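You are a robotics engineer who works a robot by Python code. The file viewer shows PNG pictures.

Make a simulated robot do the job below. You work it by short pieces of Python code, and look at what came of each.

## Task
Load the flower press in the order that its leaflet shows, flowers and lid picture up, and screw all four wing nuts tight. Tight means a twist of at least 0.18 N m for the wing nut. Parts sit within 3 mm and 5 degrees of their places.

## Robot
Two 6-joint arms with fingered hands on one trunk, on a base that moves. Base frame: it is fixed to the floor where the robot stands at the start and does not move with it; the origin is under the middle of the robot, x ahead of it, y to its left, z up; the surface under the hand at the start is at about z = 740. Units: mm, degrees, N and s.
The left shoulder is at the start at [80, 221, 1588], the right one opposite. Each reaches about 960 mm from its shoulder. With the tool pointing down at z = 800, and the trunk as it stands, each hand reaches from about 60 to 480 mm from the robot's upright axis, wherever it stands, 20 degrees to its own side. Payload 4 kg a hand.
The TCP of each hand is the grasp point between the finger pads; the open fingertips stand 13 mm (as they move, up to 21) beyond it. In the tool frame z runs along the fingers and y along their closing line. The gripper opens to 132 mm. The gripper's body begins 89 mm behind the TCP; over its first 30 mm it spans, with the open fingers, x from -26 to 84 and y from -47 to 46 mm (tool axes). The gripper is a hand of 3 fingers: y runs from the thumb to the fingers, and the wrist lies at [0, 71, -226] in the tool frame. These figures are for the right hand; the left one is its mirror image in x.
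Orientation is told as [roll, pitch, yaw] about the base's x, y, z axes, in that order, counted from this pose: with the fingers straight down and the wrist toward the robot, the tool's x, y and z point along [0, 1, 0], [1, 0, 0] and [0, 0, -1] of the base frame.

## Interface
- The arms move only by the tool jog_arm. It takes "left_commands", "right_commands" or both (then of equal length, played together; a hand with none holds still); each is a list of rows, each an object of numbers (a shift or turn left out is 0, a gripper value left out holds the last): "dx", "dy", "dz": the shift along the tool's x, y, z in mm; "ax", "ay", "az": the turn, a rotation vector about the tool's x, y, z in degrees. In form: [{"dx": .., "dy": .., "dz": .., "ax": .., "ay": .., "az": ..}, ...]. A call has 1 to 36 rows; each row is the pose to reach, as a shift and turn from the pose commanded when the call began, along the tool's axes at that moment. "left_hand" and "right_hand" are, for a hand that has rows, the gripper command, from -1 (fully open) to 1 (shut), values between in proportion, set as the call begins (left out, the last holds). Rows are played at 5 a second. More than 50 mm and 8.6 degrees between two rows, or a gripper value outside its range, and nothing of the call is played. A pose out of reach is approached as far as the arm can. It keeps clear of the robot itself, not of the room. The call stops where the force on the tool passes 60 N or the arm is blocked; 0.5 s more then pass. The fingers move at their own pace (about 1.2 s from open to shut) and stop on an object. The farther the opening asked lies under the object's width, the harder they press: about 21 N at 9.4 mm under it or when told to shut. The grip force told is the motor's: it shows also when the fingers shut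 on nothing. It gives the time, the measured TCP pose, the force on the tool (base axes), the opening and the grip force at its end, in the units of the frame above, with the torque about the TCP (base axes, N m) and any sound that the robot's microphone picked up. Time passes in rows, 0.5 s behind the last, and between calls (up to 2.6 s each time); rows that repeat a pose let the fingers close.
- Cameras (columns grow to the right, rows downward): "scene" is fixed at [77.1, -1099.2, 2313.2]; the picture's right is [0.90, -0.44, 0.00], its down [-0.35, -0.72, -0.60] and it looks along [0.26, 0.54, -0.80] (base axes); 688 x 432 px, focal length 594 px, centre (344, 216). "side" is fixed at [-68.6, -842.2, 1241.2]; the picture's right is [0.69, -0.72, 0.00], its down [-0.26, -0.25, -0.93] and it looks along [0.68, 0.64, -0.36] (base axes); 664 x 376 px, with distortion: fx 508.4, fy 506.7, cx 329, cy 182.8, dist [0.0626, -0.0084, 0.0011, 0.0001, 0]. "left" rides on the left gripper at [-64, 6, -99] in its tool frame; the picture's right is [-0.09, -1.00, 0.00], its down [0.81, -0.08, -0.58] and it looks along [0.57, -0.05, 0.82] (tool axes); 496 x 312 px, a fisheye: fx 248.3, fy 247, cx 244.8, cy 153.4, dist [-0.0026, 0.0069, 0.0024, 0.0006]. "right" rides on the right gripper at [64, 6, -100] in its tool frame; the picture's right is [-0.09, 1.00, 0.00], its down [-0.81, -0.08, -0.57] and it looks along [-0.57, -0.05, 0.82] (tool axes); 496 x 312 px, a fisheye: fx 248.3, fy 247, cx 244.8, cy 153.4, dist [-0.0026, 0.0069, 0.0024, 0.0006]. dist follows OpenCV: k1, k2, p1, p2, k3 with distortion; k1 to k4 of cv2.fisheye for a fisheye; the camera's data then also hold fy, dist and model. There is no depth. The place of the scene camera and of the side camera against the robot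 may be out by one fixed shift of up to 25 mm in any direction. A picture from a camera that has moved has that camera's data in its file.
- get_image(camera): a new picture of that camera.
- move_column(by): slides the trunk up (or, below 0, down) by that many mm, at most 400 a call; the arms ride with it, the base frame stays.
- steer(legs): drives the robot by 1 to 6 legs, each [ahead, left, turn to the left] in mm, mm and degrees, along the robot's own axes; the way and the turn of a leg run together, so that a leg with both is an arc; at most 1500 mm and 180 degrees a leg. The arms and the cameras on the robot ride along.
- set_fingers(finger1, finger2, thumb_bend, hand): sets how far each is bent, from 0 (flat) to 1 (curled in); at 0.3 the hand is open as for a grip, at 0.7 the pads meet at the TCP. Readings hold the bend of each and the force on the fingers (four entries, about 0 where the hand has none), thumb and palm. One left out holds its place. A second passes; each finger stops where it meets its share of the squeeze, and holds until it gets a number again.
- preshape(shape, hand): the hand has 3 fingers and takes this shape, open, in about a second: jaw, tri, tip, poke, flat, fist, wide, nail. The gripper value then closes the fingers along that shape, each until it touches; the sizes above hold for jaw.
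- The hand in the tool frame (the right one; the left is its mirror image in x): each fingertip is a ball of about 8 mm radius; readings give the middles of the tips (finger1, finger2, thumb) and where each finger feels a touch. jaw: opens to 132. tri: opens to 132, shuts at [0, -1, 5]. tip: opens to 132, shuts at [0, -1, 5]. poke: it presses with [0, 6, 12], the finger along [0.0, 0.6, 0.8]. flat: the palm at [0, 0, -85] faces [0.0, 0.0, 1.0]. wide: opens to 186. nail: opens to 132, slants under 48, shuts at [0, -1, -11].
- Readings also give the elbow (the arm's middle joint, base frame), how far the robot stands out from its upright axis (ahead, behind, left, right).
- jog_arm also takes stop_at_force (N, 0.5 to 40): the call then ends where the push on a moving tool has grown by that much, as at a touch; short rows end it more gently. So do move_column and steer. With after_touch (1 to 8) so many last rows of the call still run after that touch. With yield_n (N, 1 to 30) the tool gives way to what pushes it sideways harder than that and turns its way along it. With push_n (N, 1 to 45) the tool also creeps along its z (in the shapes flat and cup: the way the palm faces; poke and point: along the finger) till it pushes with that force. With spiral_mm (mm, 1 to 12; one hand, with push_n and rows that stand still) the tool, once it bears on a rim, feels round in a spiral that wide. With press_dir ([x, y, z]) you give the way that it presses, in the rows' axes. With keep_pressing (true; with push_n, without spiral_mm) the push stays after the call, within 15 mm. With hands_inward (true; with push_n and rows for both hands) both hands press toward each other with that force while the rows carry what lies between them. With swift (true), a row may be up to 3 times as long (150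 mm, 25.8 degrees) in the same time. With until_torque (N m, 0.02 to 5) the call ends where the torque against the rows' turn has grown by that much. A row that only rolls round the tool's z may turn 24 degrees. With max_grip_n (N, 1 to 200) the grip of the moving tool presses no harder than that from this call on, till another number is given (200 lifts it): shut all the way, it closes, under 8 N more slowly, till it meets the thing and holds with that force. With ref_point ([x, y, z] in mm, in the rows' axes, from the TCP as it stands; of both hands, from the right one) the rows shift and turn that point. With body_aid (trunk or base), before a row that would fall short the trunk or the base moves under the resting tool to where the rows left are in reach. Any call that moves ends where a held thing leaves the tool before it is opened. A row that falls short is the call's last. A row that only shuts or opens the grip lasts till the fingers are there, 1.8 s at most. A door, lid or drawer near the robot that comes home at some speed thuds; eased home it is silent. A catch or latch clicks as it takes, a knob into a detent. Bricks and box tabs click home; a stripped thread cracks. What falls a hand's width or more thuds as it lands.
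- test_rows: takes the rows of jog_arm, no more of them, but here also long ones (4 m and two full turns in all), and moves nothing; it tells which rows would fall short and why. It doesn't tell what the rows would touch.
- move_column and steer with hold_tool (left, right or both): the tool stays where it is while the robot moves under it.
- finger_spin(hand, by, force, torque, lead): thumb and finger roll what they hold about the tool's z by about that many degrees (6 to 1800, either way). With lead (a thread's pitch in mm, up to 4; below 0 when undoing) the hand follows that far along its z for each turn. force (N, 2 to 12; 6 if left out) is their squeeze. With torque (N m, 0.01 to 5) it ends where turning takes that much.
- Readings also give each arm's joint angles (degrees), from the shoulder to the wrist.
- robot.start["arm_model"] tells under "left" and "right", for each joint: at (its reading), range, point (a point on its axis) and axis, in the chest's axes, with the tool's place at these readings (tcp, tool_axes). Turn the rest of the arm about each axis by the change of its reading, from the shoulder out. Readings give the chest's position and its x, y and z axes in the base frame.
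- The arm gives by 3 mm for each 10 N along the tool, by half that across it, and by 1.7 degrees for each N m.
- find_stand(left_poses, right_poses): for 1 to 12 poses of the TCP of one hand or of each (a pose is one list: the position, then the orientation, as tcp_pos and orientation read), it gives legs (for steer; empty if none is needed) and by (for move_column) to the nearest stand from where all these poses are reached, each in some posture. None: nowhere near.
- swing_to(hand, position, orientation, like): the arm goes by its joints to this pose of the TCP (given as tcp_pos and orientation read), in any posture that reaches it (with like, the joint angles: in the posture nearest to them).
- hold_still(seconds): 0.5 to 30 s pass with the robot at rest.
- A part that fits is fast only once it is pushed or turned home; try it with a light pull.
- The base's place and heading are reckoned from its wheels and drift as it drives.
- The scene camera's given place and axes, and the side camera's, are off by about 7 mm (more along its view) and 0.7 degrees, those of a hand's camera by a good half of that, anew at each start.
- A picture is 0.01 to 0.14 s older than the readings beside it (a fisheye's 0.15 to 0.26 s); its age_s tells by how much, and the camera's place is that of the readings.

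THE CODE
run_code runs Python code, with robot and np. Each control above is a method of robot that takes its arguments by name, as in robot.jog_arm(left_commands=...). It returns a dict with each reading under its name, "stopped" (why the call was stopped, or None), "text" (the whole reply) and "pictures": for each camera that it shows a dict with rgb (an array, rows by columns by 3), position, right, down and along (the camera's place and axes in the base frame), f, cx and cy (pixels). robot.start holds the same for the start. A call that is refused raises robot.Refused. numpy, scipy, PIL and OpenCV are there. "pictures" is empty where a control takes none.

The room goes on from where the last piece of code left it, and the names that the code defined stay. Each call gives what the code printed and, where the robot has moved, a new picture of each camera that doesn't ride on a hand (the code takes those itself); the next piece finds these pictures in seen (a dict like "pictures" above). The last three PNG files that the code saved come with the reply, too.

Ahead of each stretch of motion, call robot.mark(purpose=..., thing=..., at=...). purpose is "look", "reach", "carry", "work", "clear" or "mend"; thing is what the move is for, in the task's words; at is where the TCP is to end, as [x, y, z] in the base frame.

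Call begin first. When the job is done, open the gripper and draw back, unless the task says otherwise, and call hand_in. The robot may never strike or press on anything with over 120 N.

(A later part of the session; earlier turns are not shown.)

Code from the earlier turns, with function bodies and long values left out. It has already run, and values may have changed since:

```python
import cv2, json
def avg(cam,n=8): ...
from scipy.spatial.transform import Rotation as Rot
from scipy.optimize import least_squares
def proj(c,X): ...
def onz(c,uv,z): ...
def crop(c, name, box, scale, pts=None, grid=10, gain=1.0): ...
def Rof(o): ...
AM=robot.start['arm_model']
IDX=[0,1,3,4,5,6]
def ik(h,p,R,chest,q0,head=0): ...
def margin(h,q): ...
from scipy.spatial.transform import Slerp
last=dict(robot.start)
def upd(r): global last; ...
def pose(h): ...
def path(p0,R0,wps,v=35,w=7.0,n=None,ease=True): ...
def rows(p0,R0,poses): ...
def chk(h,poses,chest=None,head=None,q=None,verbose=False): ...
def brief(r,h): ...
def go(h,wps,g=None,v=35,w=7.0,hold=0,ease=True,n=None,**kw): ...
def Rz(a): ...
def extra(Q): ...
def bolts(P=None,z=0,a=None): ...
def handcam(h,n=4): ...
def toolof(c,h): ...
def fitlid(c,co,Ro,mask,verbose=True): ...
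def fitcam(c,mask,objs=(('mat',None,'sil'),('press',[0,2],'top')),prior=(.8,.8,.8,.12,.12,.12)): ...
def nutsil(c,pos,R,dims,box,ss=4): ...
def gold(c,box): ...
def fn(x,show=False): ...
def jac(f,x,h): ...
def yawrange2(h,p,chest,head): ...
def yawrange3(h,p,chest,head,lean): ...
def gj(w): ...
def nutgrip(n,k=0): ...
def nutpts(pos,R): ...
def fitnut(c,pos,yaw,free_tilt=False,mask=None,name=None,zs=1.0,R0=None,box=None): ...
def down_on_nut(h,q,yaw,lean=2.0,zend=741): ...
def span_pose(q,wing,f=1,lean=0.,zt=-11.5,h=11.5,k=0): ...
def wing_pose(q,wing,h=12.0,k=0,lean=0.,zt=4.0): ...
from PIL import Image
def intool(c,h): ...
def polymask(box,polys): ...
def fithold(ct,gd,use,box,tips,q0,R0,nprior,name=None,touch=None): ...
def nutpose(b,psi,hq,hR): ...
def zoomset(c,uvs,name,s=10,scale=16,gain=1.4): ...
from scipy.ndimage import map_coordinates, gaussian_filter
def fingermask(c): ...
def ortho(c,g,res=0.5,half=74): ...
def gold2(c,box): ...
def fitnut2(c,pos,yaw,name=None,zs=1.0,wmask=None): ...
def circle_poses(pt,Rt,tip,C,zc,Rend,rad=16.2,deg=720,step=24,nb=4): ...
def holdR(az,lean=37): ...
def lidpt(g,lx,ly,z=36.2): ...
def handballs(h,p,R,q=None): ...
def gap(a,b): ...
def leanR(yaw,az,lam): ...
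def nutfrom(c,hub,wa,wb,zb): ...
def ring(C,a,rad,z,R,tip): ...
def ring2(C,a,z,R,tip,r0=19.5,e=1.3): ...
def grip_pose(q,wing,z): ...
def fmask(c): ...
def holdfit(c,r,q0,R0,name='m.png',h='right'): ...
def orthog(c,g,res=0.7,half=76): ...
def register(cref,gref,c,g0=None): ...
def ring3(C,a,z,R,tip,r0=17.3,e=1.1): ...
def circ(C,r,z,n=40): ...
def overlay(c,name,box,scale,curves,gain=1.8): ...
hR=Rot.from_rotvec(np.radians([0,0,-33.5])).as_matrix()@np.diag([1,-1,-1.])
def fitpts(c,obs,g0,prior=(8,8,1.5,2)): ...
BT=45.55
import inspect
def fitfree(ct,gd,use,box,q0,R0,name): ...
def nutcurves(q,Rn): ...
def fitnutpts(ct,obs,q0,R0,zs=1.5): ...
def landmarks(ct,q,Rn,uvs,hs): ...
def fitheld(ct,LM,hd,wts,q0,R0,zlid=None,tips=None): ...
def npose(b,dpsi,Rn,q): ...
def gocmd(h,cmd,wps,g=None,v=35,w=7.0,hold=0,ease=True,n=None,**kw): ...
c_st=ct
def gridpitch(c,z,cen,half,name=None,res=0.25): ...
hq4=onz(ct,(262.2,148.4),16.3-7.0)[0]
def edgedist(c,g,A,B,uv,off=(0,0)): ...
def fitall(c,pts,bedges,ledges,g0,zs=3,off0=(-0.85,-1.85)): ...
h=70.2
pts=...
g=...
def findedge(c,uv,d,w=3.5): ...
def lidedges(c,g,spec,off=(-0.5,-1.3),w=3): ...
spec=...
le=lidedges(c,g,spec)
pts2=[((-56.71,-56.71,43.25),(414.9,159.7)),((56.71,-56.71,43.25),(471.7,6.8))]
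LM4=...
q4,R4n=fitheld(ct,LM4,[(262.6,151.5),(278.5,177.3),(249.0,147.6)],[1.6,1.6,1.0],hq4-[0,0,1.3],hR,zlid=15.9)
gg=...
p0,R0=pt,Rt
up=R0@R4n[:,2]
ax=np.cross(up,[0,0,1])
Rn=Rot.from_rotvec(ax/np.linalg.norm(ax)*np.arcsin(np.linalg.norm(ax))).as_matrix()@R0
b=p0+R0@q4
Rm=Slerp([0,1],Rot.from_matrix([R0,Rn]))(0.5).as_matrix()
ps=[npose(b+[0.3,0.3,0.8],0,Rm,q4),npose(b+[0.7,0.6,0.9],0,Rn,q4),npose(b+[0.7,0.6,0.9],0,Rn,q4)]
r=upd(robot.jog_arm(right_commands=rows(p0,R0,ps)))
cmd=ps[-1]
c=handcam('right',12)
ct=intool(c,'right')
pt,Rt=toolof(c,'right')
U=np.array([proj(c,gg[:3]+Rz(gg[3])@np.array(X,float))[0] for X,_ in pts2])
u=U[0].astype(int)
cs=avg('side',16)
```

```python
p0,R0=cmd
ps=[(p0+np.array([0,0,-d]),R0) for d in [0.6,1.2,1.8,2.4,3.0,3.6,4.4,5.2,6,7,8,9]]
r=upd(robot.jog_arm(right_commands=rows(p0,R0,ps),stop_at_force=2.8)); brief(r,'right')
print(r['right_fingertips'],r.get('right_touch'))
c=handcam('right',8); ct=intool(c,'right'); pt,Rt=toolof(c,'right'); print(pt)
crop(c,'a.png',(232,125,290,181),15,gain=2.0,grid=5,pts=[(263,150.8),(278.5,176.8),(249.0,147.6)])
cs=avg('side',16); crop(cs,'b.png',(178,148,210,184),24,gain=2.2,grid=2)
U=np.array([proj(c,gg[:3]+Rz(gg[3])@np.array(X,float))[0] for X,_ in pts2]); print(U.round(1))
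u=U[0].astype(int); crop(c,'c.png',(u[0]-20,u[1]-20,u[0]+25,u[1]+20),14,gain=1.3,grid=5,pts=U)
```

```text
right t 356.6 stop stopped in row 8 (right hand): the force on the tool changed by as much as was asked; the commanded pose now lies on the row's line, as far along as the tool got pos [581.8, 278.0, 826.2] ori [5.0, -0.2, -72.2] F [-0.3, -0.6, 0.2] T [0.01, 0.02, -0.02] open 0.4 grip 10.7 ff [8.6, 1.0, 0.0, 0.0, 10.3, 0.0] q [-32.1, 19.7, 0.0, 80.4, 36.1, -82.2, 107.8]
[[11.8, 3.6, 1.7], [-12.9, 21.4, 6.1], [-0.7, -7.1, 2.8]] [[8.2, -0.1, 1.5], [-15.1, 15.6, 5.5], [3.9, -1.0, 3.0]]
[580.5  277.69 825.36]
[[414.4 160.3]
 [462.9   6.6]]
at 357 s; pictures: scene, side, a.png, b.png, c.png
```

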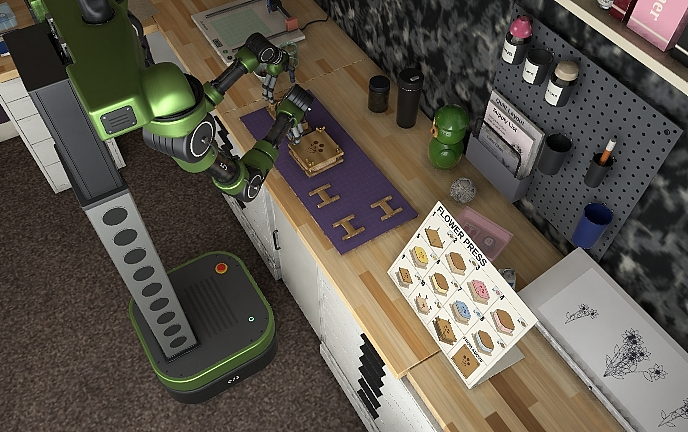

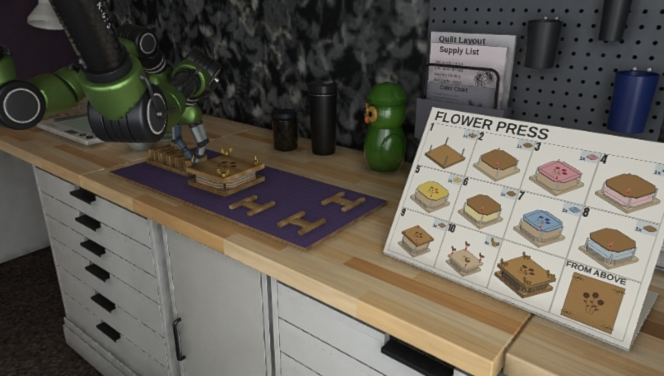

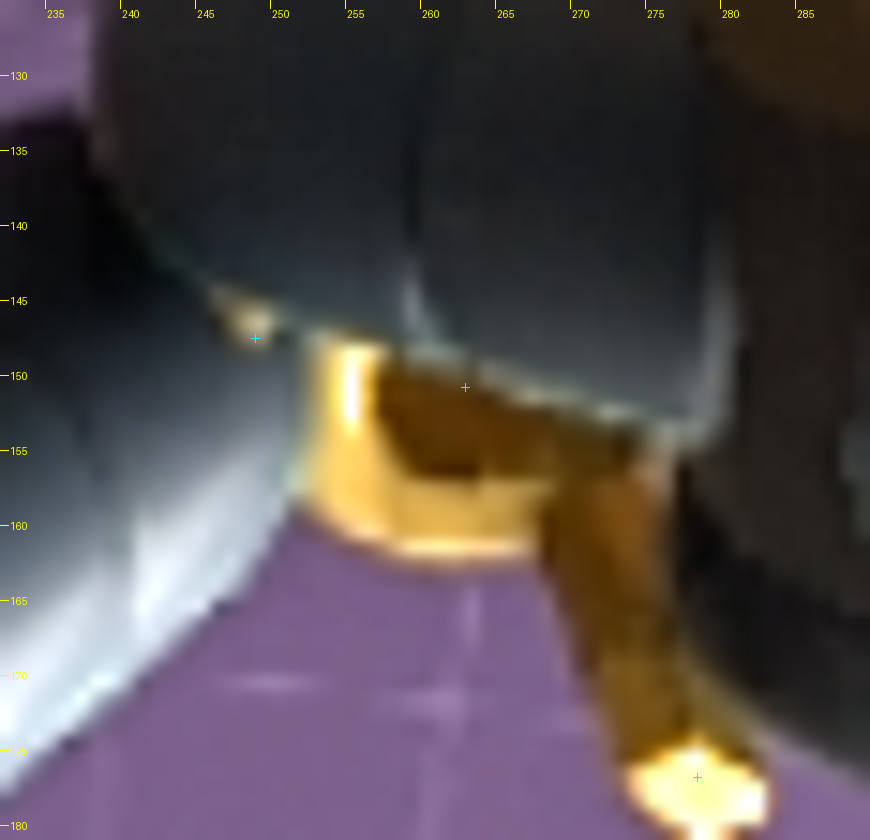

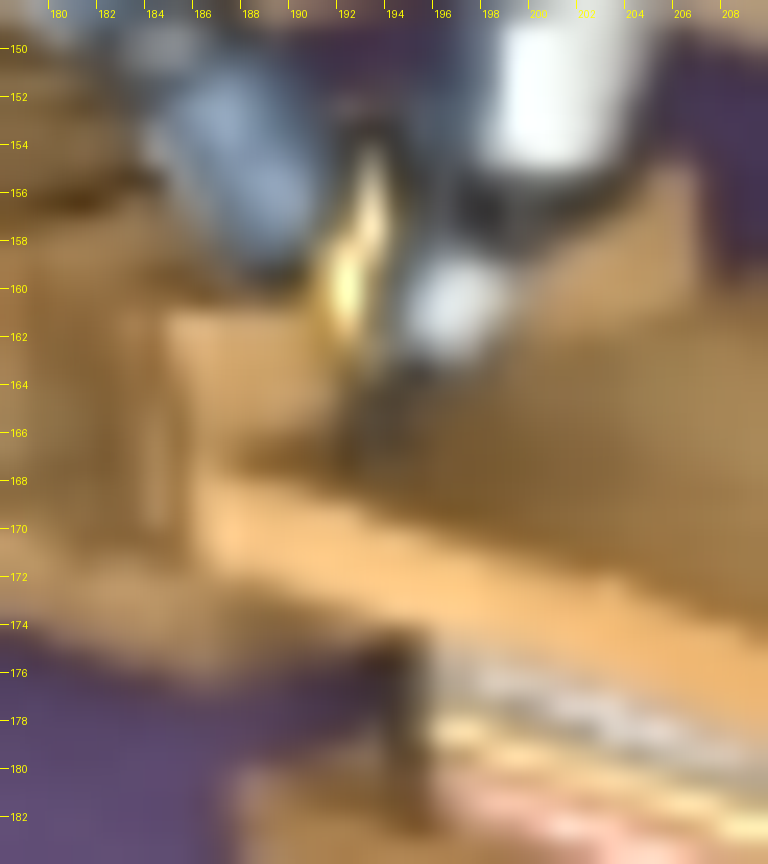

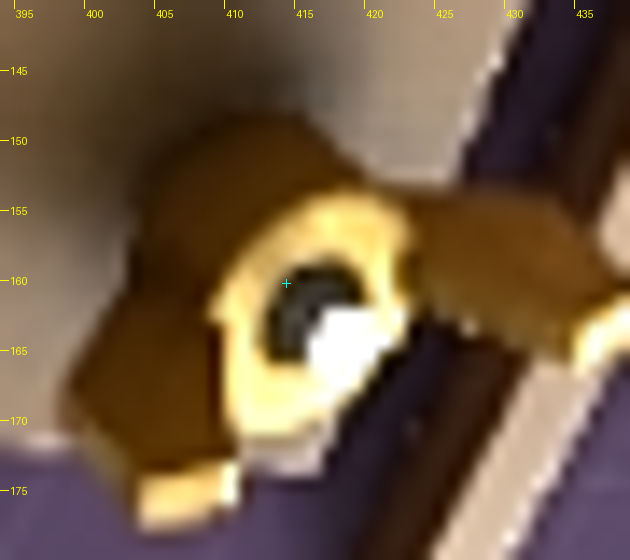

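```python
GTH=4.75; GZ=750.0; GE=np.array([[np.cos(np.radians(GTH)),np.sin(np.radians(GTH)),0],[-np.sin(np.radians(GTH)),np.cos(np.radians(GTH)),0]])
def ridgeimg(c):
    rgb=np.asarray(c['rgb'],float)
    ok=((rgb[...,2]>rgb[...,1]*1.2)&(rgb[...,0]>rgb[...,1]*1.03)&(rgb[...,2]>25)).astype(np.uint8); ok=cv2.erode(cv2.morphologyEx(ok,cv2.MORPH_CLOSE,np.ones((3,3))),np.ones((9,9)))
    ok[:4]=0;ok[-4:]=0;ok[:,:4]=0;ok[:,-4:]=0
    L=np.log(rgb.sum(2)/3+5); return gaussian_filter(L,0.7)-gaussian_filter(L,2.0),ok>0
def gridphase(c):
    H,ok=ridgeimg(c); v,u=np.nonzero(ok); X=onz(c,np.c_[u,v]+0.5,GZ); k=np.linalg.norm(X-c['position'],axis=1)<260
    ph=np.arange(0,20,0.1)
    return [ph[np.argmax([ (H[v,u][k]*np.exp(-(((X[k]@e-p+10)%20-10)/0.6)**2)).sum() for p in ph])] for e in GE]
def camadj(c,x):
    d=dict(c); M=Rot.from_rotvec(np.radians(x[3:])).as_matrix(); d['position']=np.array(c['position'])+x[:3]
    for k in('right','down','along'): d[k]=M@np.array(c[k])
    return d
def gridcam(c,PH,name=None):
    H,ok=ridgeimg(c); ph=gridphase(c); x=np.zeros(6)
    for e,a,b in zip(GE,PH,ph): x[:3]+=e*((a-b+10)%20-10)
    for win in (2.5,1.5):
        cc=camadj(c,x); obs=[]
        for j in (0,1):
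            e,t=GE[j],GE[1-j]; s0=cc['position']@e; t0=cc['position']@t
            for k in range(int((s0-300)//20),int((s0+300)//20)):
                X=(PH[j]+20*k)*e+np.outer(np.arange(t0-300,t0+300,2.5),t)+[0,0,GZ]
                X=X[(np.linalg.norm(X-cc['position'],axis=1)<300)&(np.abs((X@t-PH[1-j]+10)%20-10)>2.5)&((X-cc['position'])@cc['along']>10)]
                if not len(X): continue
                U=proj(cc,X); D=proj(cc,X+t)-U; Nn=np.c_[D[:,1],-D[:,0]]/np.linalg.norm(D,axis=1)[:,None]
                for Xi,ui,ni in zip(X,U,Nn):
                    if not(0<=ui[0]<496 and 0<=ui[1]<312) or not ok[int(ui[1]),int(ui[0])]: continue
                    s=np.arange(-win,win+.01,0.25); pr=0
                    for o in(-1.5,-.5,.5,1.5):
                        q=ui+s[:,None]*ni+o*np.array([-ni[1],ni[0]])-0.5; pr=pr+map_coordinates(H,[q[:,1],q[:,0]],order=1)/4
                    m=pr.argmax()
                    if pr[m]<0.012 or m in(0,len(s)-1): continue
                    w=np.clip(pr-0.6*pr[m],0,None); obs.append((*Xi,*(ui+ni*(s@w)/w.sum()),*ni))
        O=np.array(obs); f=lambda x: np.r_[((proj(camadj(c,x),O[:,:3])-O[:,3:5])*O[:,5:7]).sum(1),x/np.array([10,10,10,1,1,1])]
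        s=least_squares(f,x,loss='cauchy',f_scale=0.3); x=s.x
    print('  gridcam',x.round(2),len(O),'mad',np.median(np.abs(s.fun[:-6])).round(2))
    if name:
        im=cv2.resize(np.clip(np.asarray(c['rgb'],float)*1.5,0,255).astype(np.uint8),None,fx=2.5,fy=2.5,interpolation=cv2.INTER_CUBIC)
        for u,e in zip(O[:,3:5],s.fun): cv2.circle(im,(int(u[0]*2.5),int(u[1]*2.5)),2,(0,255,0) if abs(e)<0.4 else (255,0,0),-1)
        Image.fromarray(im).save(name)
    return camadj(c,x)
def tobase(ct,p,R):
    d=dict(ct); d['position']=p+R@ct['position']
    for k in('right','down','along'): d[k]=R@np.array(ct[k])
    return d
cS=tobase(c_st,np.array([527.46,160.75,766.57]),Rof([0.03,-0.34,-113.95]))
PH=gridphase(cS); print(PH)
cSg=gridcam(cS,PH,'a.png')
c=handcam('right',12); cg=gridcam(c,PH,'b.png')
zoomset(cSg,[(28,208),(148,63)],'c.png',s=14,scale=16,gain=1.6)
```

```text
[np.float64(2.7), np.float64(7.4)]
  gridcam [-1.79 -0.51  1.76  0.21 -0.98 -0.08] 405 mad 0.18
  gridcam [ 1.67  0.08 -1.1   0.15 -0.07 -0.  ] 687 mad 0.19
at 357 s; pictures: b.png, tmp.png, c.png
```

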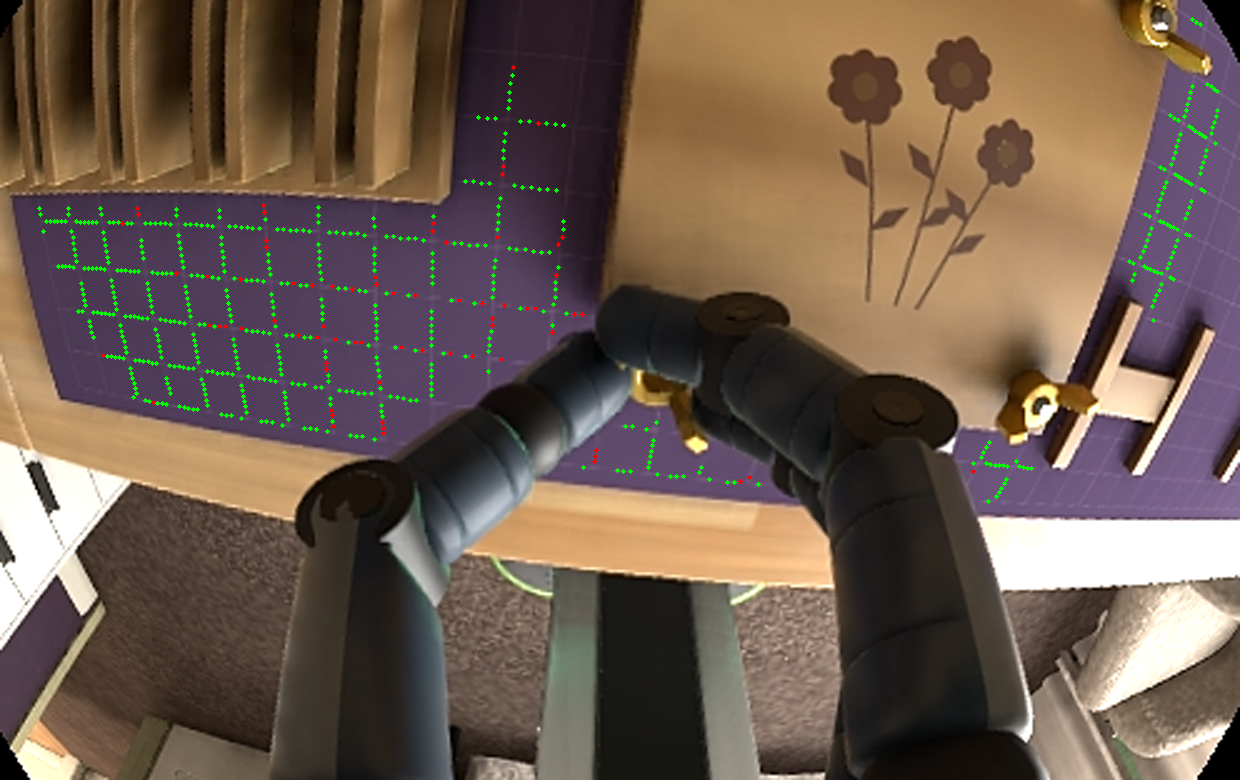

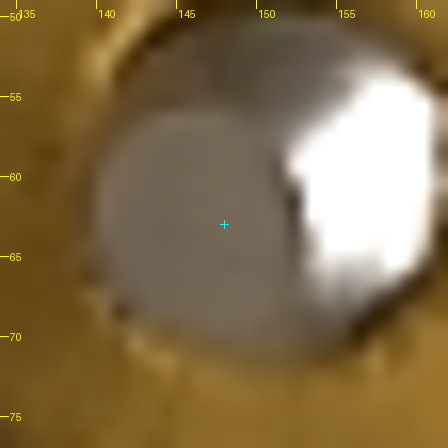

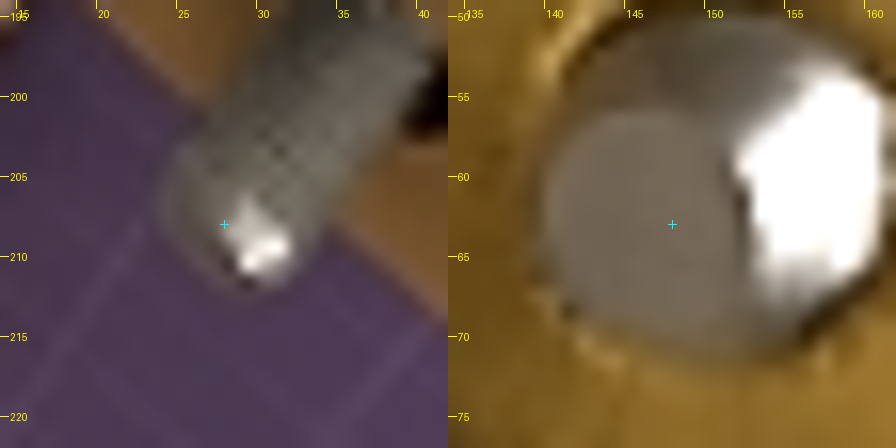

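```python
src=inspect.getsource(gridcam).replace('def gridcam(c,PH,name=None)','def gridcam(c,PH,name=None,rs=0.25)').replace('x/np.array([10,10,10,1,1,1])','x/np.array([10,10,10,rs,rs,rs])*0.3').replace("loss='cauchy',f_scale=0.3","loss='soft_l1',f_scale=0.3").replace("return camadj(c,x)","d=camadj(c,x); d['_O']=O; d['_x']=x; return d")
exec(src)
crop(c,'a.png',(445,0,490,35),18,gain=1.3,grid=5)
cSg=gridcam(cS,PH,rs=0.1); cg=gridcam(c,PH,rs=0.1)
for z in (805.5,806.5,807.5):
    a=onz(cSg,(27.0,209.5),z)[0]; b=onz(cSg,(146.8,63.2),z)[0]; b2=onz(cg,(416.2,162.8),z-2.3)[0]; b3=onz(cg,(463.3,7.5),z-2.3)[0]
    print(z,'B0',a[:2].round(2),'B1',b[:2].round(2),'d',np.linalg.norm(a-b).round(1),'yaw',np.degrees(np.arctan2(*(a-b)[1::-1])).round(2)-90,'| B1',b2[:2].round(2),'B2',b3[:2].round(2),'d',np.linalg.norm(b3-b2).round(1),np.degrees(np.arctan2(*(b3-b2)[1::-1])).round(2),'| hub',onz(cg,(262.8,151.9),z+7.3)[0][:2].round(2))
```

```text
gridcam [-1.37 -0.45  1.6   0.2  -0.8  -0.07] 405 mad 0.21
  gridcam [ 1.67  0.09 -1.1   0.14 -0.06 -0.  ] 685 mad 0.19
805.5 B0 [576.15 277.03] B1 [589.22 158.92] d 118.8 yaw 6.319999999999993 | B1 [588.94 153.69] B2 [702.49 167.16] d 114.3 6.76 | hub [577.39 268.8 ]
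806.5 B0 [576.34 274.73] B1 [589.21 158.44] d 117.0 yaw 6.319999999999993 | B1 [589.34 154.77] B2 [702.01 168.13] d 113.5 6.76 | hub [577.93 268.99]
807.5 B0 [576.53 272.42] B1 [589.19 157.97] d 115.2 yaw 6.319999999999993 | B1 [589.75 155.85] B2 [701.54 169.1 ] d 112.6 6.76 | hub [578.46 269.19]
at 357 s; pictures: a.png
```

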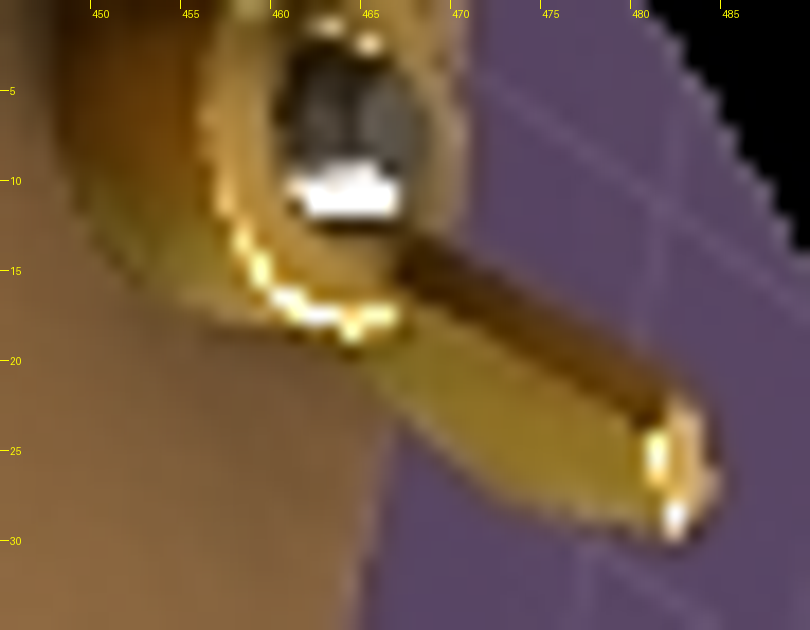

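```python
crop(c,'a.png',(228,0,268,130),7,gain=3.0,grid=10)
img=np.asarray(c['rgb'],float)
for v in (10,30,50,70,90,105,112,118):
    row=img[v-1:v+2,232:262].mean(0); print(v,' '.join('%3d'%x for x in row[:,0])); print('  b',' '.join('%3d'%x for x in row[:,0]-row[:,2]))
```

```text
10  27  26  28  28  26  26  24  24  24  24  24  24  24  23  21  20  18  18  19  20  27  40  33  56  91 106 108 108 109 110
  b   4   4   4   4   4   4   4   4   4   3   3   4   4   4   3   3   3   3   4   8  15  24  30  38  46  53  56  57  57  57
30  31  28  25  24  25  25  25  24  24  24  24  23  20  19  17  19  20  25  35  44  48  64  87  93  94  94  94  95  96  97
  b   4   4   4   4   4   4   4   4   4   4   4   4   3   3   2   3   5  11  20  28  34  40  46  51  53  53  53  54  54  55
50  28  28  28  28  27  26  26  25  25  23  21  19  20  21  22  32  43  54  67  83  97  96  94  93  93  94  93  94  94  94
  b   3   3   3   4   3   3   4   4   3   3   2   2   2   3   7  16  27  36  42  47  51  54  54  55  54  54  54  54  54  54
70  26  26  25  25  25  25  24  21  20  18  20  21  21  23  27  44  70  92 102 105 105 106 106 105 105 106 106 106 105 104
  b   3   3   3   3   2   3   2   2   2   2   2   3   6  12  21  31  40  47  51  53  54  54  54  54  54  54  54  54  54  54
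90  25  25  24  23  22  20  19  20  22  22  28  35  42  50  65  81  86  86  87  90  91  92  93  94  94  95  96  97  97  97
  b   2   2   2   2   2   1   1   2   3   5  11  20  27  32  36  40  43  44  44  45  46  46  47  48  48  48  49  49  49  49
105  28  27  25  23  21  20  21  22  26  37  50  56  59  62  66  68  69  69  70  72  73  75  76  77  78  79  80  81  82  83
  b   1   1   1   1   1   1   2   3   9  17  27  31  33  33  34  35  36  36  36  37  38  38  39  40  40  41  41  42  42  42
112  32  28  26  23  22  23  24  26  33  50  62  57  55  60  61  61  60  58  56  57  58  59  61  63  64  64  65  67  68  71
  b   0   0   0   0   0   0   2   6  15  26  31  32  31  32  32  31  29  28  27  27  27  28  29  30  31  32  32  33  35  36
118  38  35  34  33  31  31  30  36  45  49  46  36  26  20  18  17  17  16  17  17  17  18  18  19  20  21  21  22  23  23
  b  -2  -1  -1  -1   0   0   3  10  18  21  18  13   9   5   3   2   2   1   1   1   1   1   2   3   3   4   5   6   6   7
at 357 s; pictures: a.png
```

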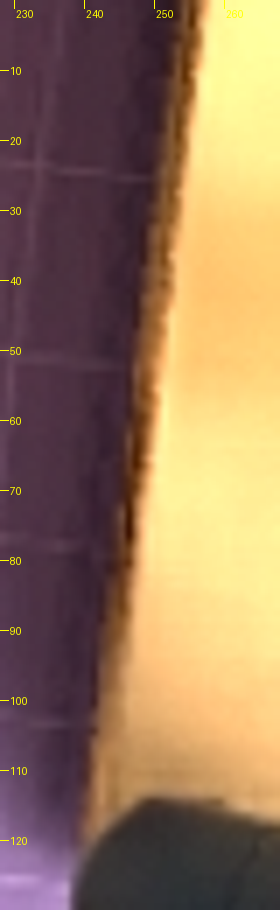

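```python
E=np.array([(252.3,10.5),(250.2,30.5),(247.6,50.5),(245.7,70.5),(243,90.5),(241.2,105.5),(240.3,112.5)])
E2=np.array([(256,10.5),(253.6,30.5),(250.8,50.5),(248.2,70.5)])
print(cg['position'])
for Ee,z in((E,760.5),(E,751),(E2,797)):
    X=onz(cg,Ee,z); k=np.polyfit(X[:,0],X[:,1],1); print(z,'yaw',np.degrees(np.arctan(k[0])).round(2),'B0 y',(np.polyval(k,575.5)-13.5*0.993).round(2),X[:,0].round())
```

```text
[641.27 292.34 931.78]
760.5 yaw 6.25 B0 y 269.1 [651. 638. 624. 610. 595. 583. 578.]
751 yaw 6.25 B0 y 268.96 [652. 637. 623. 608. 592. 580. 574.]
797 yaw 5.83 B0 y 268.38 [650. 639. 628. 617.]
at 357 s; pictures: none, as the robot has not moved
```

```python
p0,R0=pose('right')
ps=[(p0+np.array([-0.7,-0.15,0.6]),R0),(p0+np.array([-1.5,-0.3,0.6]),R0),(p0+np.array([-1.5,-0.3,0.3]),R0)]+[(p0+np.array([-1.5,-0.3,-d]),R0) for d in [0.4,1.0,1.6,2.3,3.0,3.8,4.6,5.5,6.5,7.5,8.5]]
r=upd(robot.jog_arm(right_commands=rows(p0,R0,ps),stop_at_force=3.0)); brief(r,'right')
print(r['right_fingertips'],r.get('right_touch'))
c=handcam('right',12); ct=intool(c,'right'); pt,Rt=toolof(c,'right'); print(pt)
cg_old=cg; cg=gridcam(c,PH,rs=0.1); print(cg['position']-cg_old['position'])
crop(c,'a.png',(232,125,290,181),15,gain=2.0,grid=5,pts=[(262.8,151.9),(278.5,177.8),(249.0,147.6)])
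cs=avg('side',16); crop(cs,'b.png',(178,148,210,184),24,gain=2.2,grid=2)
```

```text
right t 360.2 stop stopped in row 14 (right hand): the force on the tool changed by as much as was asked; the commanded pose now lies on the row's line, as far along as the tool got pos [578.9, 277.1, 816.9] ori [5.1, -0.2, -72.1] F [1.5, -0.8, -0.2] T [0.0, 0.02, 0.04] open 1.0 grip 7.1 ff [6.3, 2.4, 0.0, 0.0, 6.2, 0.1] q [-32.2, 19.2, 0.0, 79.9, 36.1, -81.4, 107.3]
[[11.8, 3.6, 1.7], [-11.9, 22.3, 4.5], [-0.7, -7.1, 2.8]] [[7.9, -0.1, 0.5], [-14.8, 15.7, 4.4], [4.1, -0.7, 3.9]]
[579.02 276.99 817.53]
  gridcam [ 1.32 -0.47 -0.5   0.15 -0.04 -0.08] 717 mad 0.21
[-2.01 -1.18 -7.15]
at 360 s; pictures: scene, side, a.png, b.png
```

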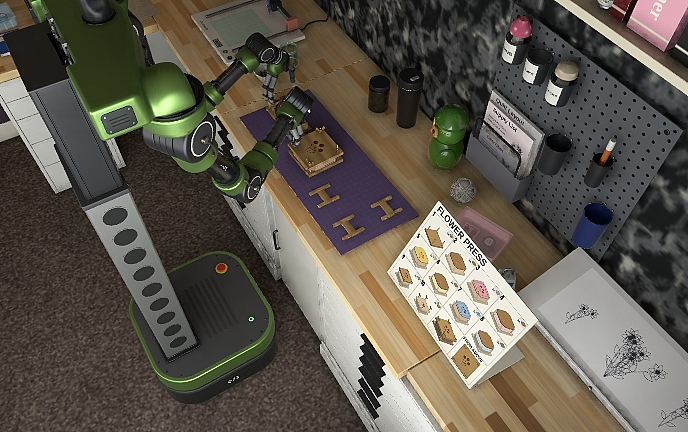

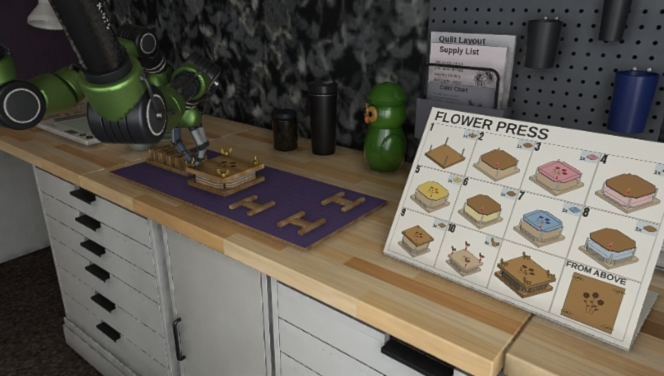

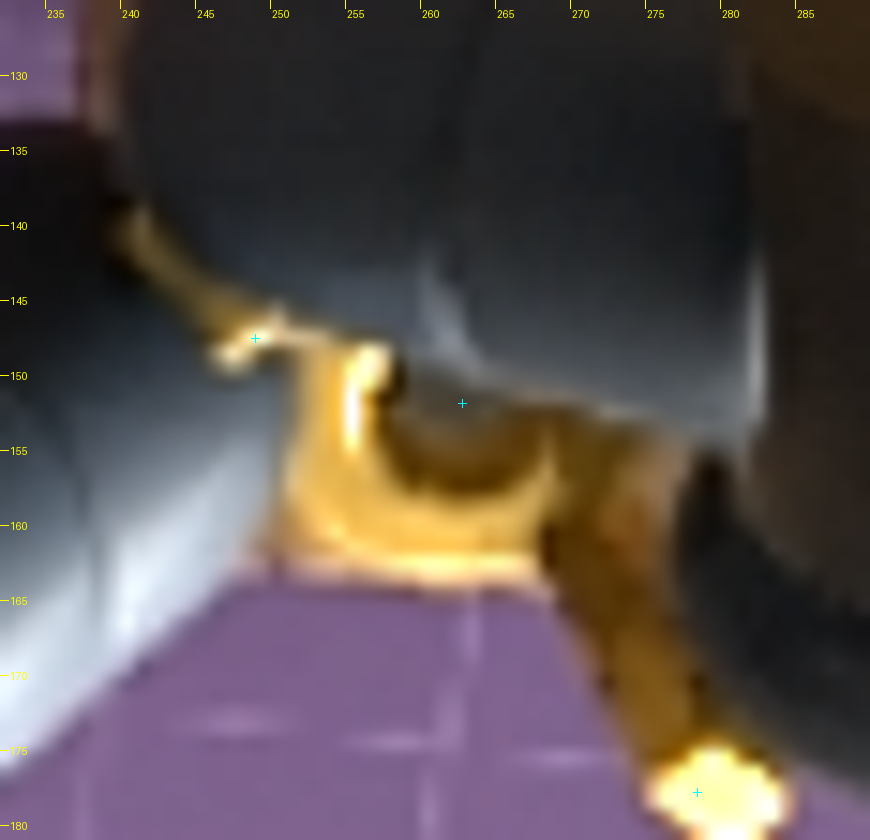

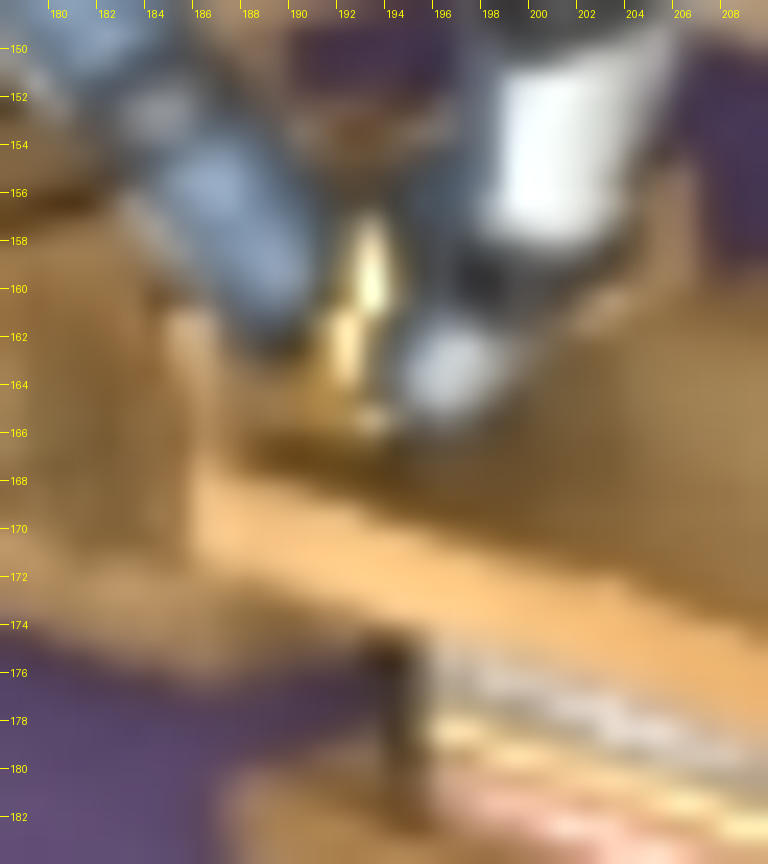

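```python
q4b,R4b=fitheld(ct,LM4,[(262.8,152.9),(279.7,178.3),(247.2,149.5)],[1.6,1.6,1.0],q4,R4n,zlid=15.6)
p0,R0=pose('right')
robot.mark(purpose='work',thing='start the fourth wing nut on its thread',at=[586,273,817])
b=p0+R0@q4b
ps=[npose(b+[0.4,-0.2,0],d,R0,q4b) for d in (-3,-9,-16,-23,-30,-37,-44,-50,-54,-56)]
chk('right',ps)
r=upd(robot.jog_arm(right_commands=rows(p0,R0,ps),push_n=2,press_dir=[float(v) for v in R0.T@np.array([0,0,-1.])],until_torque=0.15)); brief(r,'right')
print(r['right_fingertips'],r.get('right_touch'))
c=handcam('right',8); ct=intool(c,'right'); print(toolof(c,'right')[0])
crop(c,'a.png',(232,125,290,185),15,gain=1.6,grid=5,pts=[(262.8,152.9),(279.7,178.3),(247.2,149.5)])
```

```text
base [-7.8   7.5  14.56] up [ 0.11 -0.04 -0.99] wing [ 0.79 -0.6   0.12] [ 0. -0. -0. -0.  0.  0.  0.]
right 10 rows; margin 3.0 err 0.0 max step 8.5 end [-38.  15.  85.   2. -60. 169.]
right t 362.8 stop None pos [588.1, 271.6, 815.9] ori [5.1, 0.1, -128.1] F [-0.6, 2.5, 2.6] T [-0.01, 0.04, 0.05] open 0.8 grip 7.9 ff [6.0, 0.8, 0.0, 0.1, 8.9, 0.0] q [-38.4, 14.9, 0.0, 85.9, 2.0, -60.4, 169.1]
[[11.7, 4.8, 2.9], [-11.6, 22.7, 4.3], [-0.5, -5.4, 2.5]] [[7.8, -0.4, 2.3], [-16.3, 17.2, 5.8], [3.8, -1.0, 3.9]]
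[587.06 270.75 816.54]
at 363 s; pictures: scene, side, a.png
```

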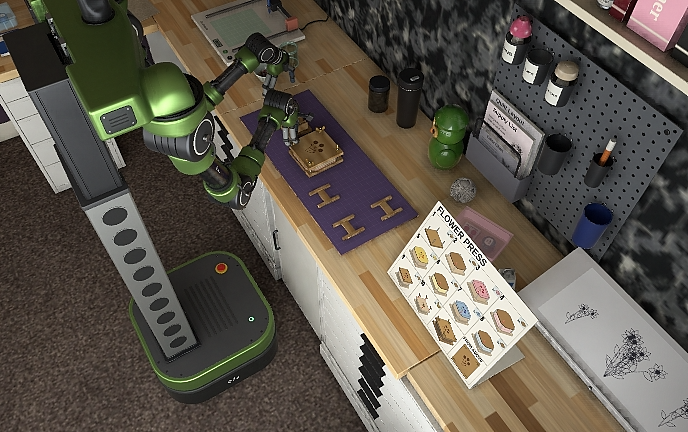

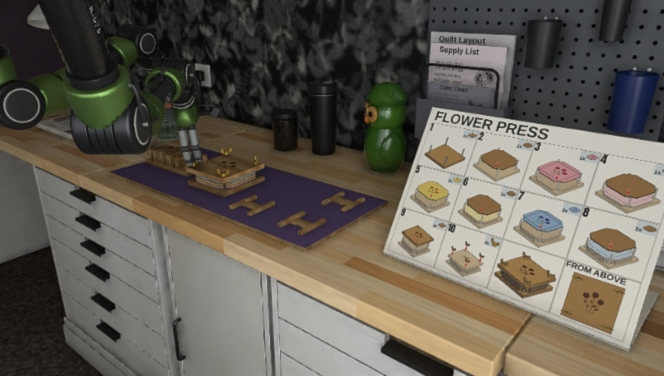

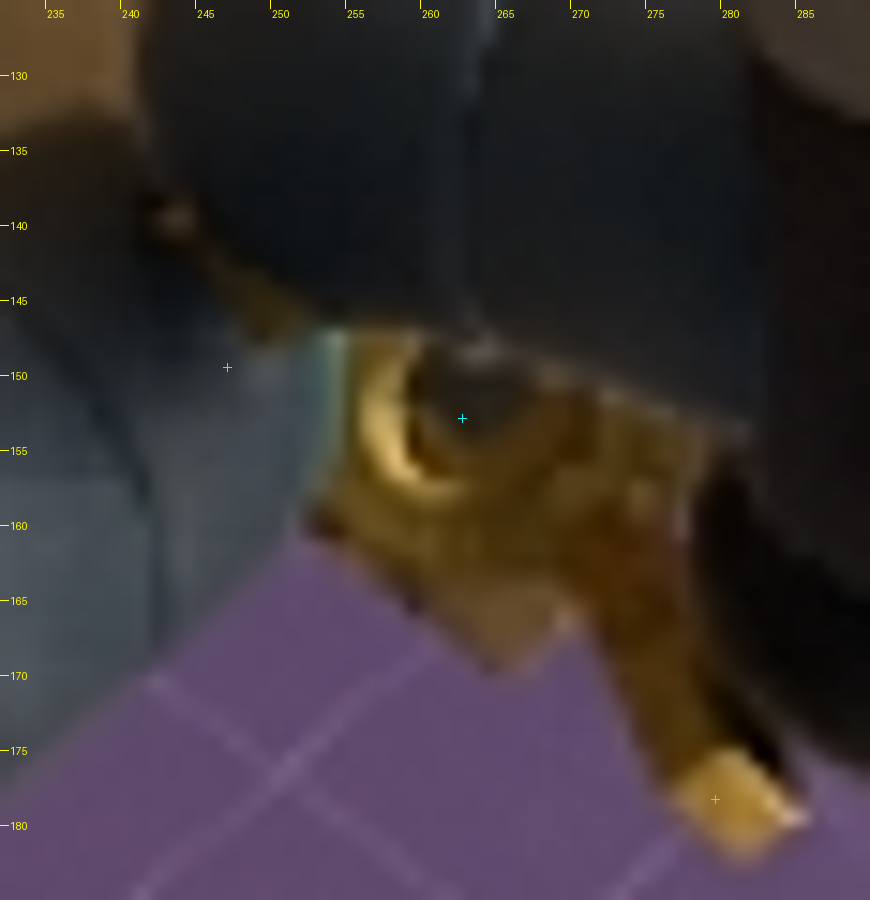

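```python
gP=np.array([638.0,218.0,761.3,6.3]); print(bolts(gP,z=BT).round(1))
chest=np.array(last['chest position']); qq=np.array(last['right_joint angles'])
PK=np.array([0,6,12.])
for yaw in (-70,-85,-100,-115,-130):
    for lam in (25,37):
        R_=leanR(yaw,yaw,lam); p_=lidpt(gP,0,-25)-R_@PK
        q_,e=ik('right',p_,R_,chest,np.array([-25,20,0,70,20,-60,120.]),4.6); print(yaw,lam,np.round(q_[IDX]),round(e,1),round(margin('right',q_)))
print(AM['left']['range'])
ql=np.array(last['left_joint angles'])
for nm,B in(('B0',bolts(gP,z=BT)[0]),('B3',bolts(gP,z=BT)[3])):
    for tilt in (0,8):
        s=''
        q_=ql.copy()
        for yaw in range(-200,-20,10):
            R_=leanR(yaw,yaw+180,tilt); p_=np.r_[B[:2],797.5]-R_@np.array([-6,0,14.5])
            best=None
            for q0_ in (q_,ql,np.array([0,30,0,70,-20,-90,-90.]),np.array([0,30,0,70,-20,-90,-140.])):
                q2,e=ik('left',p_,R_,chest,q0_,4.6)
                if e<1 and (best is None or margin('left',q2)>margin('left',best)): best=q2
            if best is not None: q_=best
            s+=' %d:%s'%(yaw,'--' if best is None else int(margin('left',best)))
        print(nm,tilt,s)
```

```text
[[575.4 268.1 806.8]
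 [587.9 155.4 806.8]
 [700.6 167.9 806.8]
 [688.1 280.6 806.8]]
-70 25 [-11.  26.  59.  65. -92.  84.] 0.0 23
-70 37 [ -7.  30.  47.  75. -95.  76.] 0.0 20
-85 25 [-11.  19.  71.  65. -80.  94.] 0.0 35
-85 37 [ -7.  19.  64.  78. -82.  85.] 0.0 33
-100 25 [-13.  12.  80.  61. -67. 105.] 0.0 48
-100 37 [ -9.  10.  76.  77. -67.  92.] 0.0 48
-115 25 [-16.   7.  87.  54. -52. 117.] 0.0 55
-115 37 [-12.   3.  85.  74. -49.  99.] 0.0 62
-130 25 [-21.   3.  92.  38. -38. 137.] 0.0 35
-130 37 [-18.  -2.  90.  65. -29. 112.] 0.0 57
[[-107.0, 107.0], [-66.0, 124.0], [0.0, 0.0], [2.0, 147.0], [-164.0, 164.0], [-115.0, 115.0], [-172.0, 172.0]]
B0 0  -200:-20 -190:-7 -180:5 -170:17 -160:28 -150:39 -140:34 -130:28 -120:22 -110:16 -100:10 -90:5 -80:0 -70:-5 -60:-9 -50:-13 -40:-17 -30:-19
B0 8  -200:-18 -190:-7 -180:3 -170:14 -160:24 -150:34 -140:30 -130:26 -120:21 -110:17 -100:12 -90:7 -80:2 -70:-2 -60:-6 -50:-10 -40:-13 -30:-15
B3 0  -200:-25 -190:-12 -180:1 -170:13 -160:25 -150:36 -140:41 -130:36 -120:31 -110:25 -100:20 -90:15 -80:10 -70:6 -60:3 -50:0 -40:-2 -30:-3
B3 8  -200:-23 -190:-11 -180:0 -170:11 -160:22 -150:33 -140:38 -130:34 -120:30 -110:25 -100:21 -90:16 -80:12 -70:8 -60:4 -50:0 -40:-1 -30:-4
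at 363 s; pictures: none, as the robot has not moved
```

```python
p0,R0=pose('right')
robot.mark(purpose='clear',thing='fourth wing nut',at=[588,272,822])
ps=[(p0+np.array([0,0.5,d]),R0) for d in (0.3,1.2,2.8,5)]
r=upd(robot.jog_arm(right_commands=rows(p0,R0,ps),right_hand=gj(32))); brief(r,'right')
p0,R0=pose('right')
RP=leanR(-112,-112,37); PP=lidpt(gP,0,-22); pP=PP-RP@PK
robot.mark(purpose='reach',thing='lid, to hold the press still',at=[round(v) for v in pP])
wps=[(p0+[0,0,22],R0),(np.array([610,240,858]),leanR(-120,-115,16)),(pP+[0,0,42],RP)]
chk('right',path(p0,R0,wps,v=30))
r=go('right',wps,v=30,w=8)
r=upd(robot.preshape(shape='poke',hand='right')); print(r['right_fingertips'],r['right_bend'])
c=handcam('right',8)
Image.fromarray(cv2.resize(np.clip(np.asarray(c['rgb'],float)*1.5,0,255).astype(np.uint8),None,fx=2.5,fy=2.5,interpolation=cv2.INTER_CUBIC)).save('b.png')
cl=handcam('left',8)
crop(cl,'c.png',(100,185,240,290),8,gain=1.6,grid=10)
```

```text
right t 364.3 stop None pos [585.3, 270.9, 820.4] ori [4.9, -0.2, -127.9] F [-0.2, -0.5, -1.1] T [-0.01, 0.0, 0.01] open 33.0 grip 0.0 ff [0.0, 0.0, 0.0, 0.1, 0.0, 0.1] q [-38.4, 14.9, 0.0, 86.5, 2.1, -61.2, 169.0]
right 9 rows; margin 3.2 err 0.0 max step 11.6 end [-12.   4.  91.  70. -54. 106.]
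right t 366.5 stop None pos [638.7, 192.9, 853.4] ori [0.2, 37.2, -112.2] F [0.5, 1.0, 0.6] T [0.0, 0.0, 0.0] open 31.5 grip 0.0 ff [0.0, 0.0, 0.0, 0.0, 0.0, 0.0] q [-11.6, 3.2, 0.0, 92.3, 70.0, -54.2, 106.3]
[[11.3, 14.7, -19.7], [-11.5, 12.8, -21.3], [0.1, 25.7, -12.1]] [0.74, 0.75, 0.72]
at 368 s; pictures: scene, side, b.png, c.png
```

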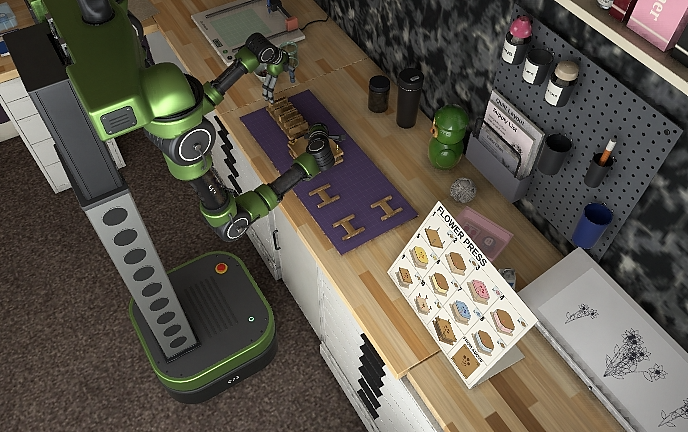

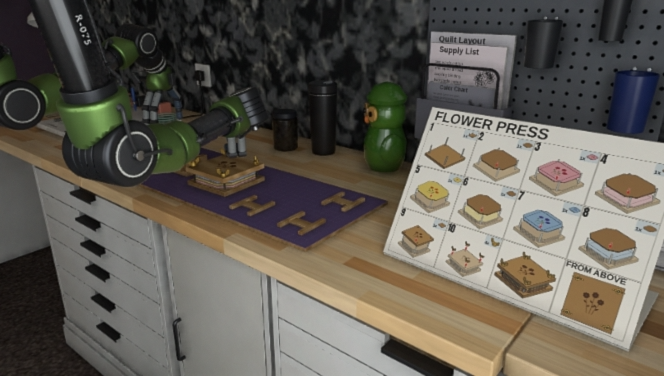

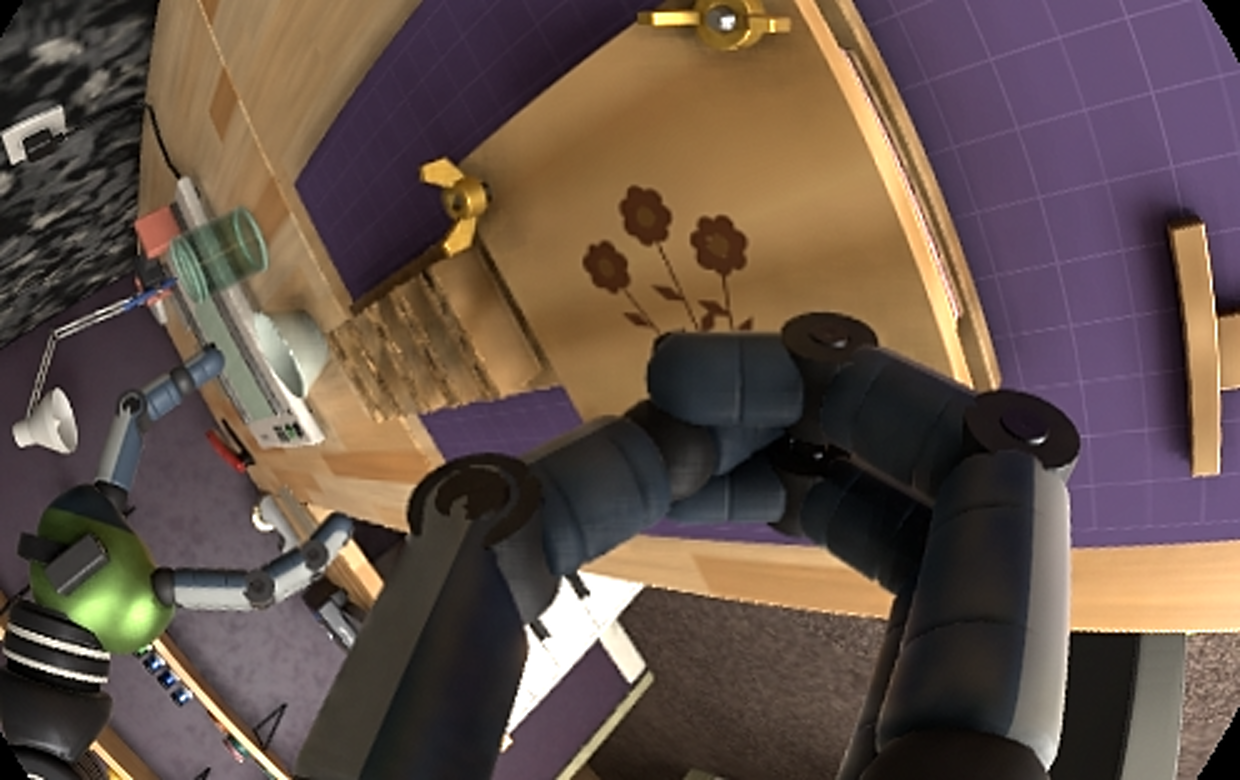

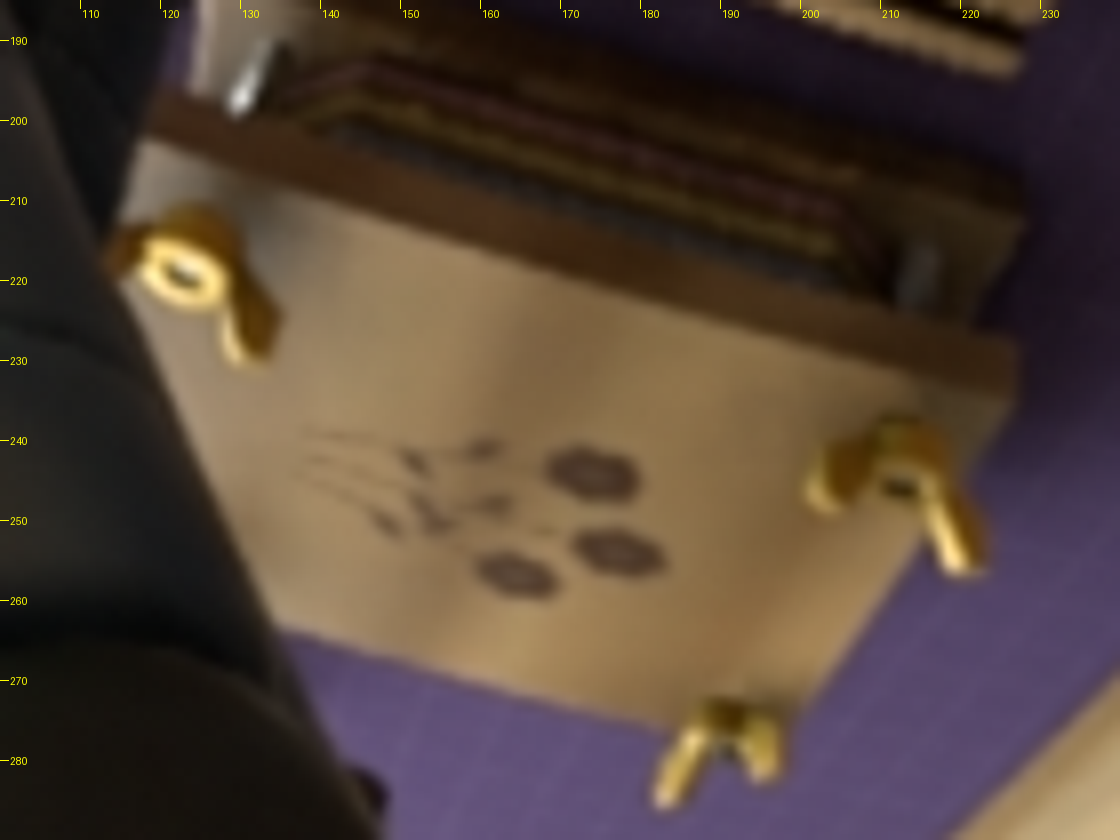

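```python
print(r['text'])
r=upd(robot.hold_still(seconds=0.5)); print(r['right_fingertips'],r['right_bend'],r['right_finger forces'],r['right_shape'])
cs=avg('side',8); crop(cs,'a.png',(190,80,300,195),9,gain=2.2,grid=10)
```

```text
t: 368.1
left_tcp_pos: [623.7, 463.1, 876.4]
left_orientation: [-0.5, 1.4, -155.2]
left_ft_force: [-0.5, 0.2, 0.4]
left_wrist_torque: [-0.01, 0.0, -0.03]
left_opening: 106.9
left_finger_force: 0.0
left_shape: wide
left_bend: [0.37, 0.37, 0.38]
left_finger forces: [0.0, 0.0, 0.0, 0.0, 0.0, 0.1]
left_fingertips: [[-11.4, 63.0, 5.2], [12.1, 61.7, 5.3], [0.5, -63.0, 4.0]]
left_joint angles: [7.2, 8.2, 0.0, 104.7, -9.2, -72.5, -167.8]
left_elbow: [229.3, 363.8, 1005.2]
right_tcp_pos: [638.9, 192.8, 853.5]
right_orientation: [0.2, 37.2, -112.2]
right_ft_force: [0.1, -0.2, -0.2]
right_wrist_torque: [-0.02, -0.03, 0.01]
right_opening: 0.1
right_finger_force: 0.0
right_shape: poke
right_bend: [0.74, 0.75, 0.72]
right_finger forces: [0.1, 0.0, 0.0, 0.0, 0.0, 0.0]
right_fingertips: [[11.3, 14.7, -19.7], [-11.5, 12.8, -21.3], [0.1, 25.7, -12.1]]
right_joint angles: [-11.6, 3.2, 0.0, 92.3, 69.9, -54.2, 106.4]
right_elbow: [234.7, -83.9, 994.7]
trunk travel left (down, up): [-621.0, 219.0]
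robot x, y, heading: [85.0, 113.4, 4.6]
stands out: [647.0, 290.0, 384.0, 305.0]
chest position: [81.9, 114.6, 1367.9]
chest axes: [[0.9965, 0.0838, -0.0022], [-0.0838, 0.9965, -0.0004], [0.0021, 0.0005, 1.0]]
[[12.1, 15.1, -19.8], [-12.3, 14.2, -22.0], [-0.7, 25.9, -13.8]] [0.74, 0.75, 0.75] [0.0, 0.0, 0.0, 0.0, 0.0, 0.0] poke
at 369 s; pictures: scene, side, a.png
```

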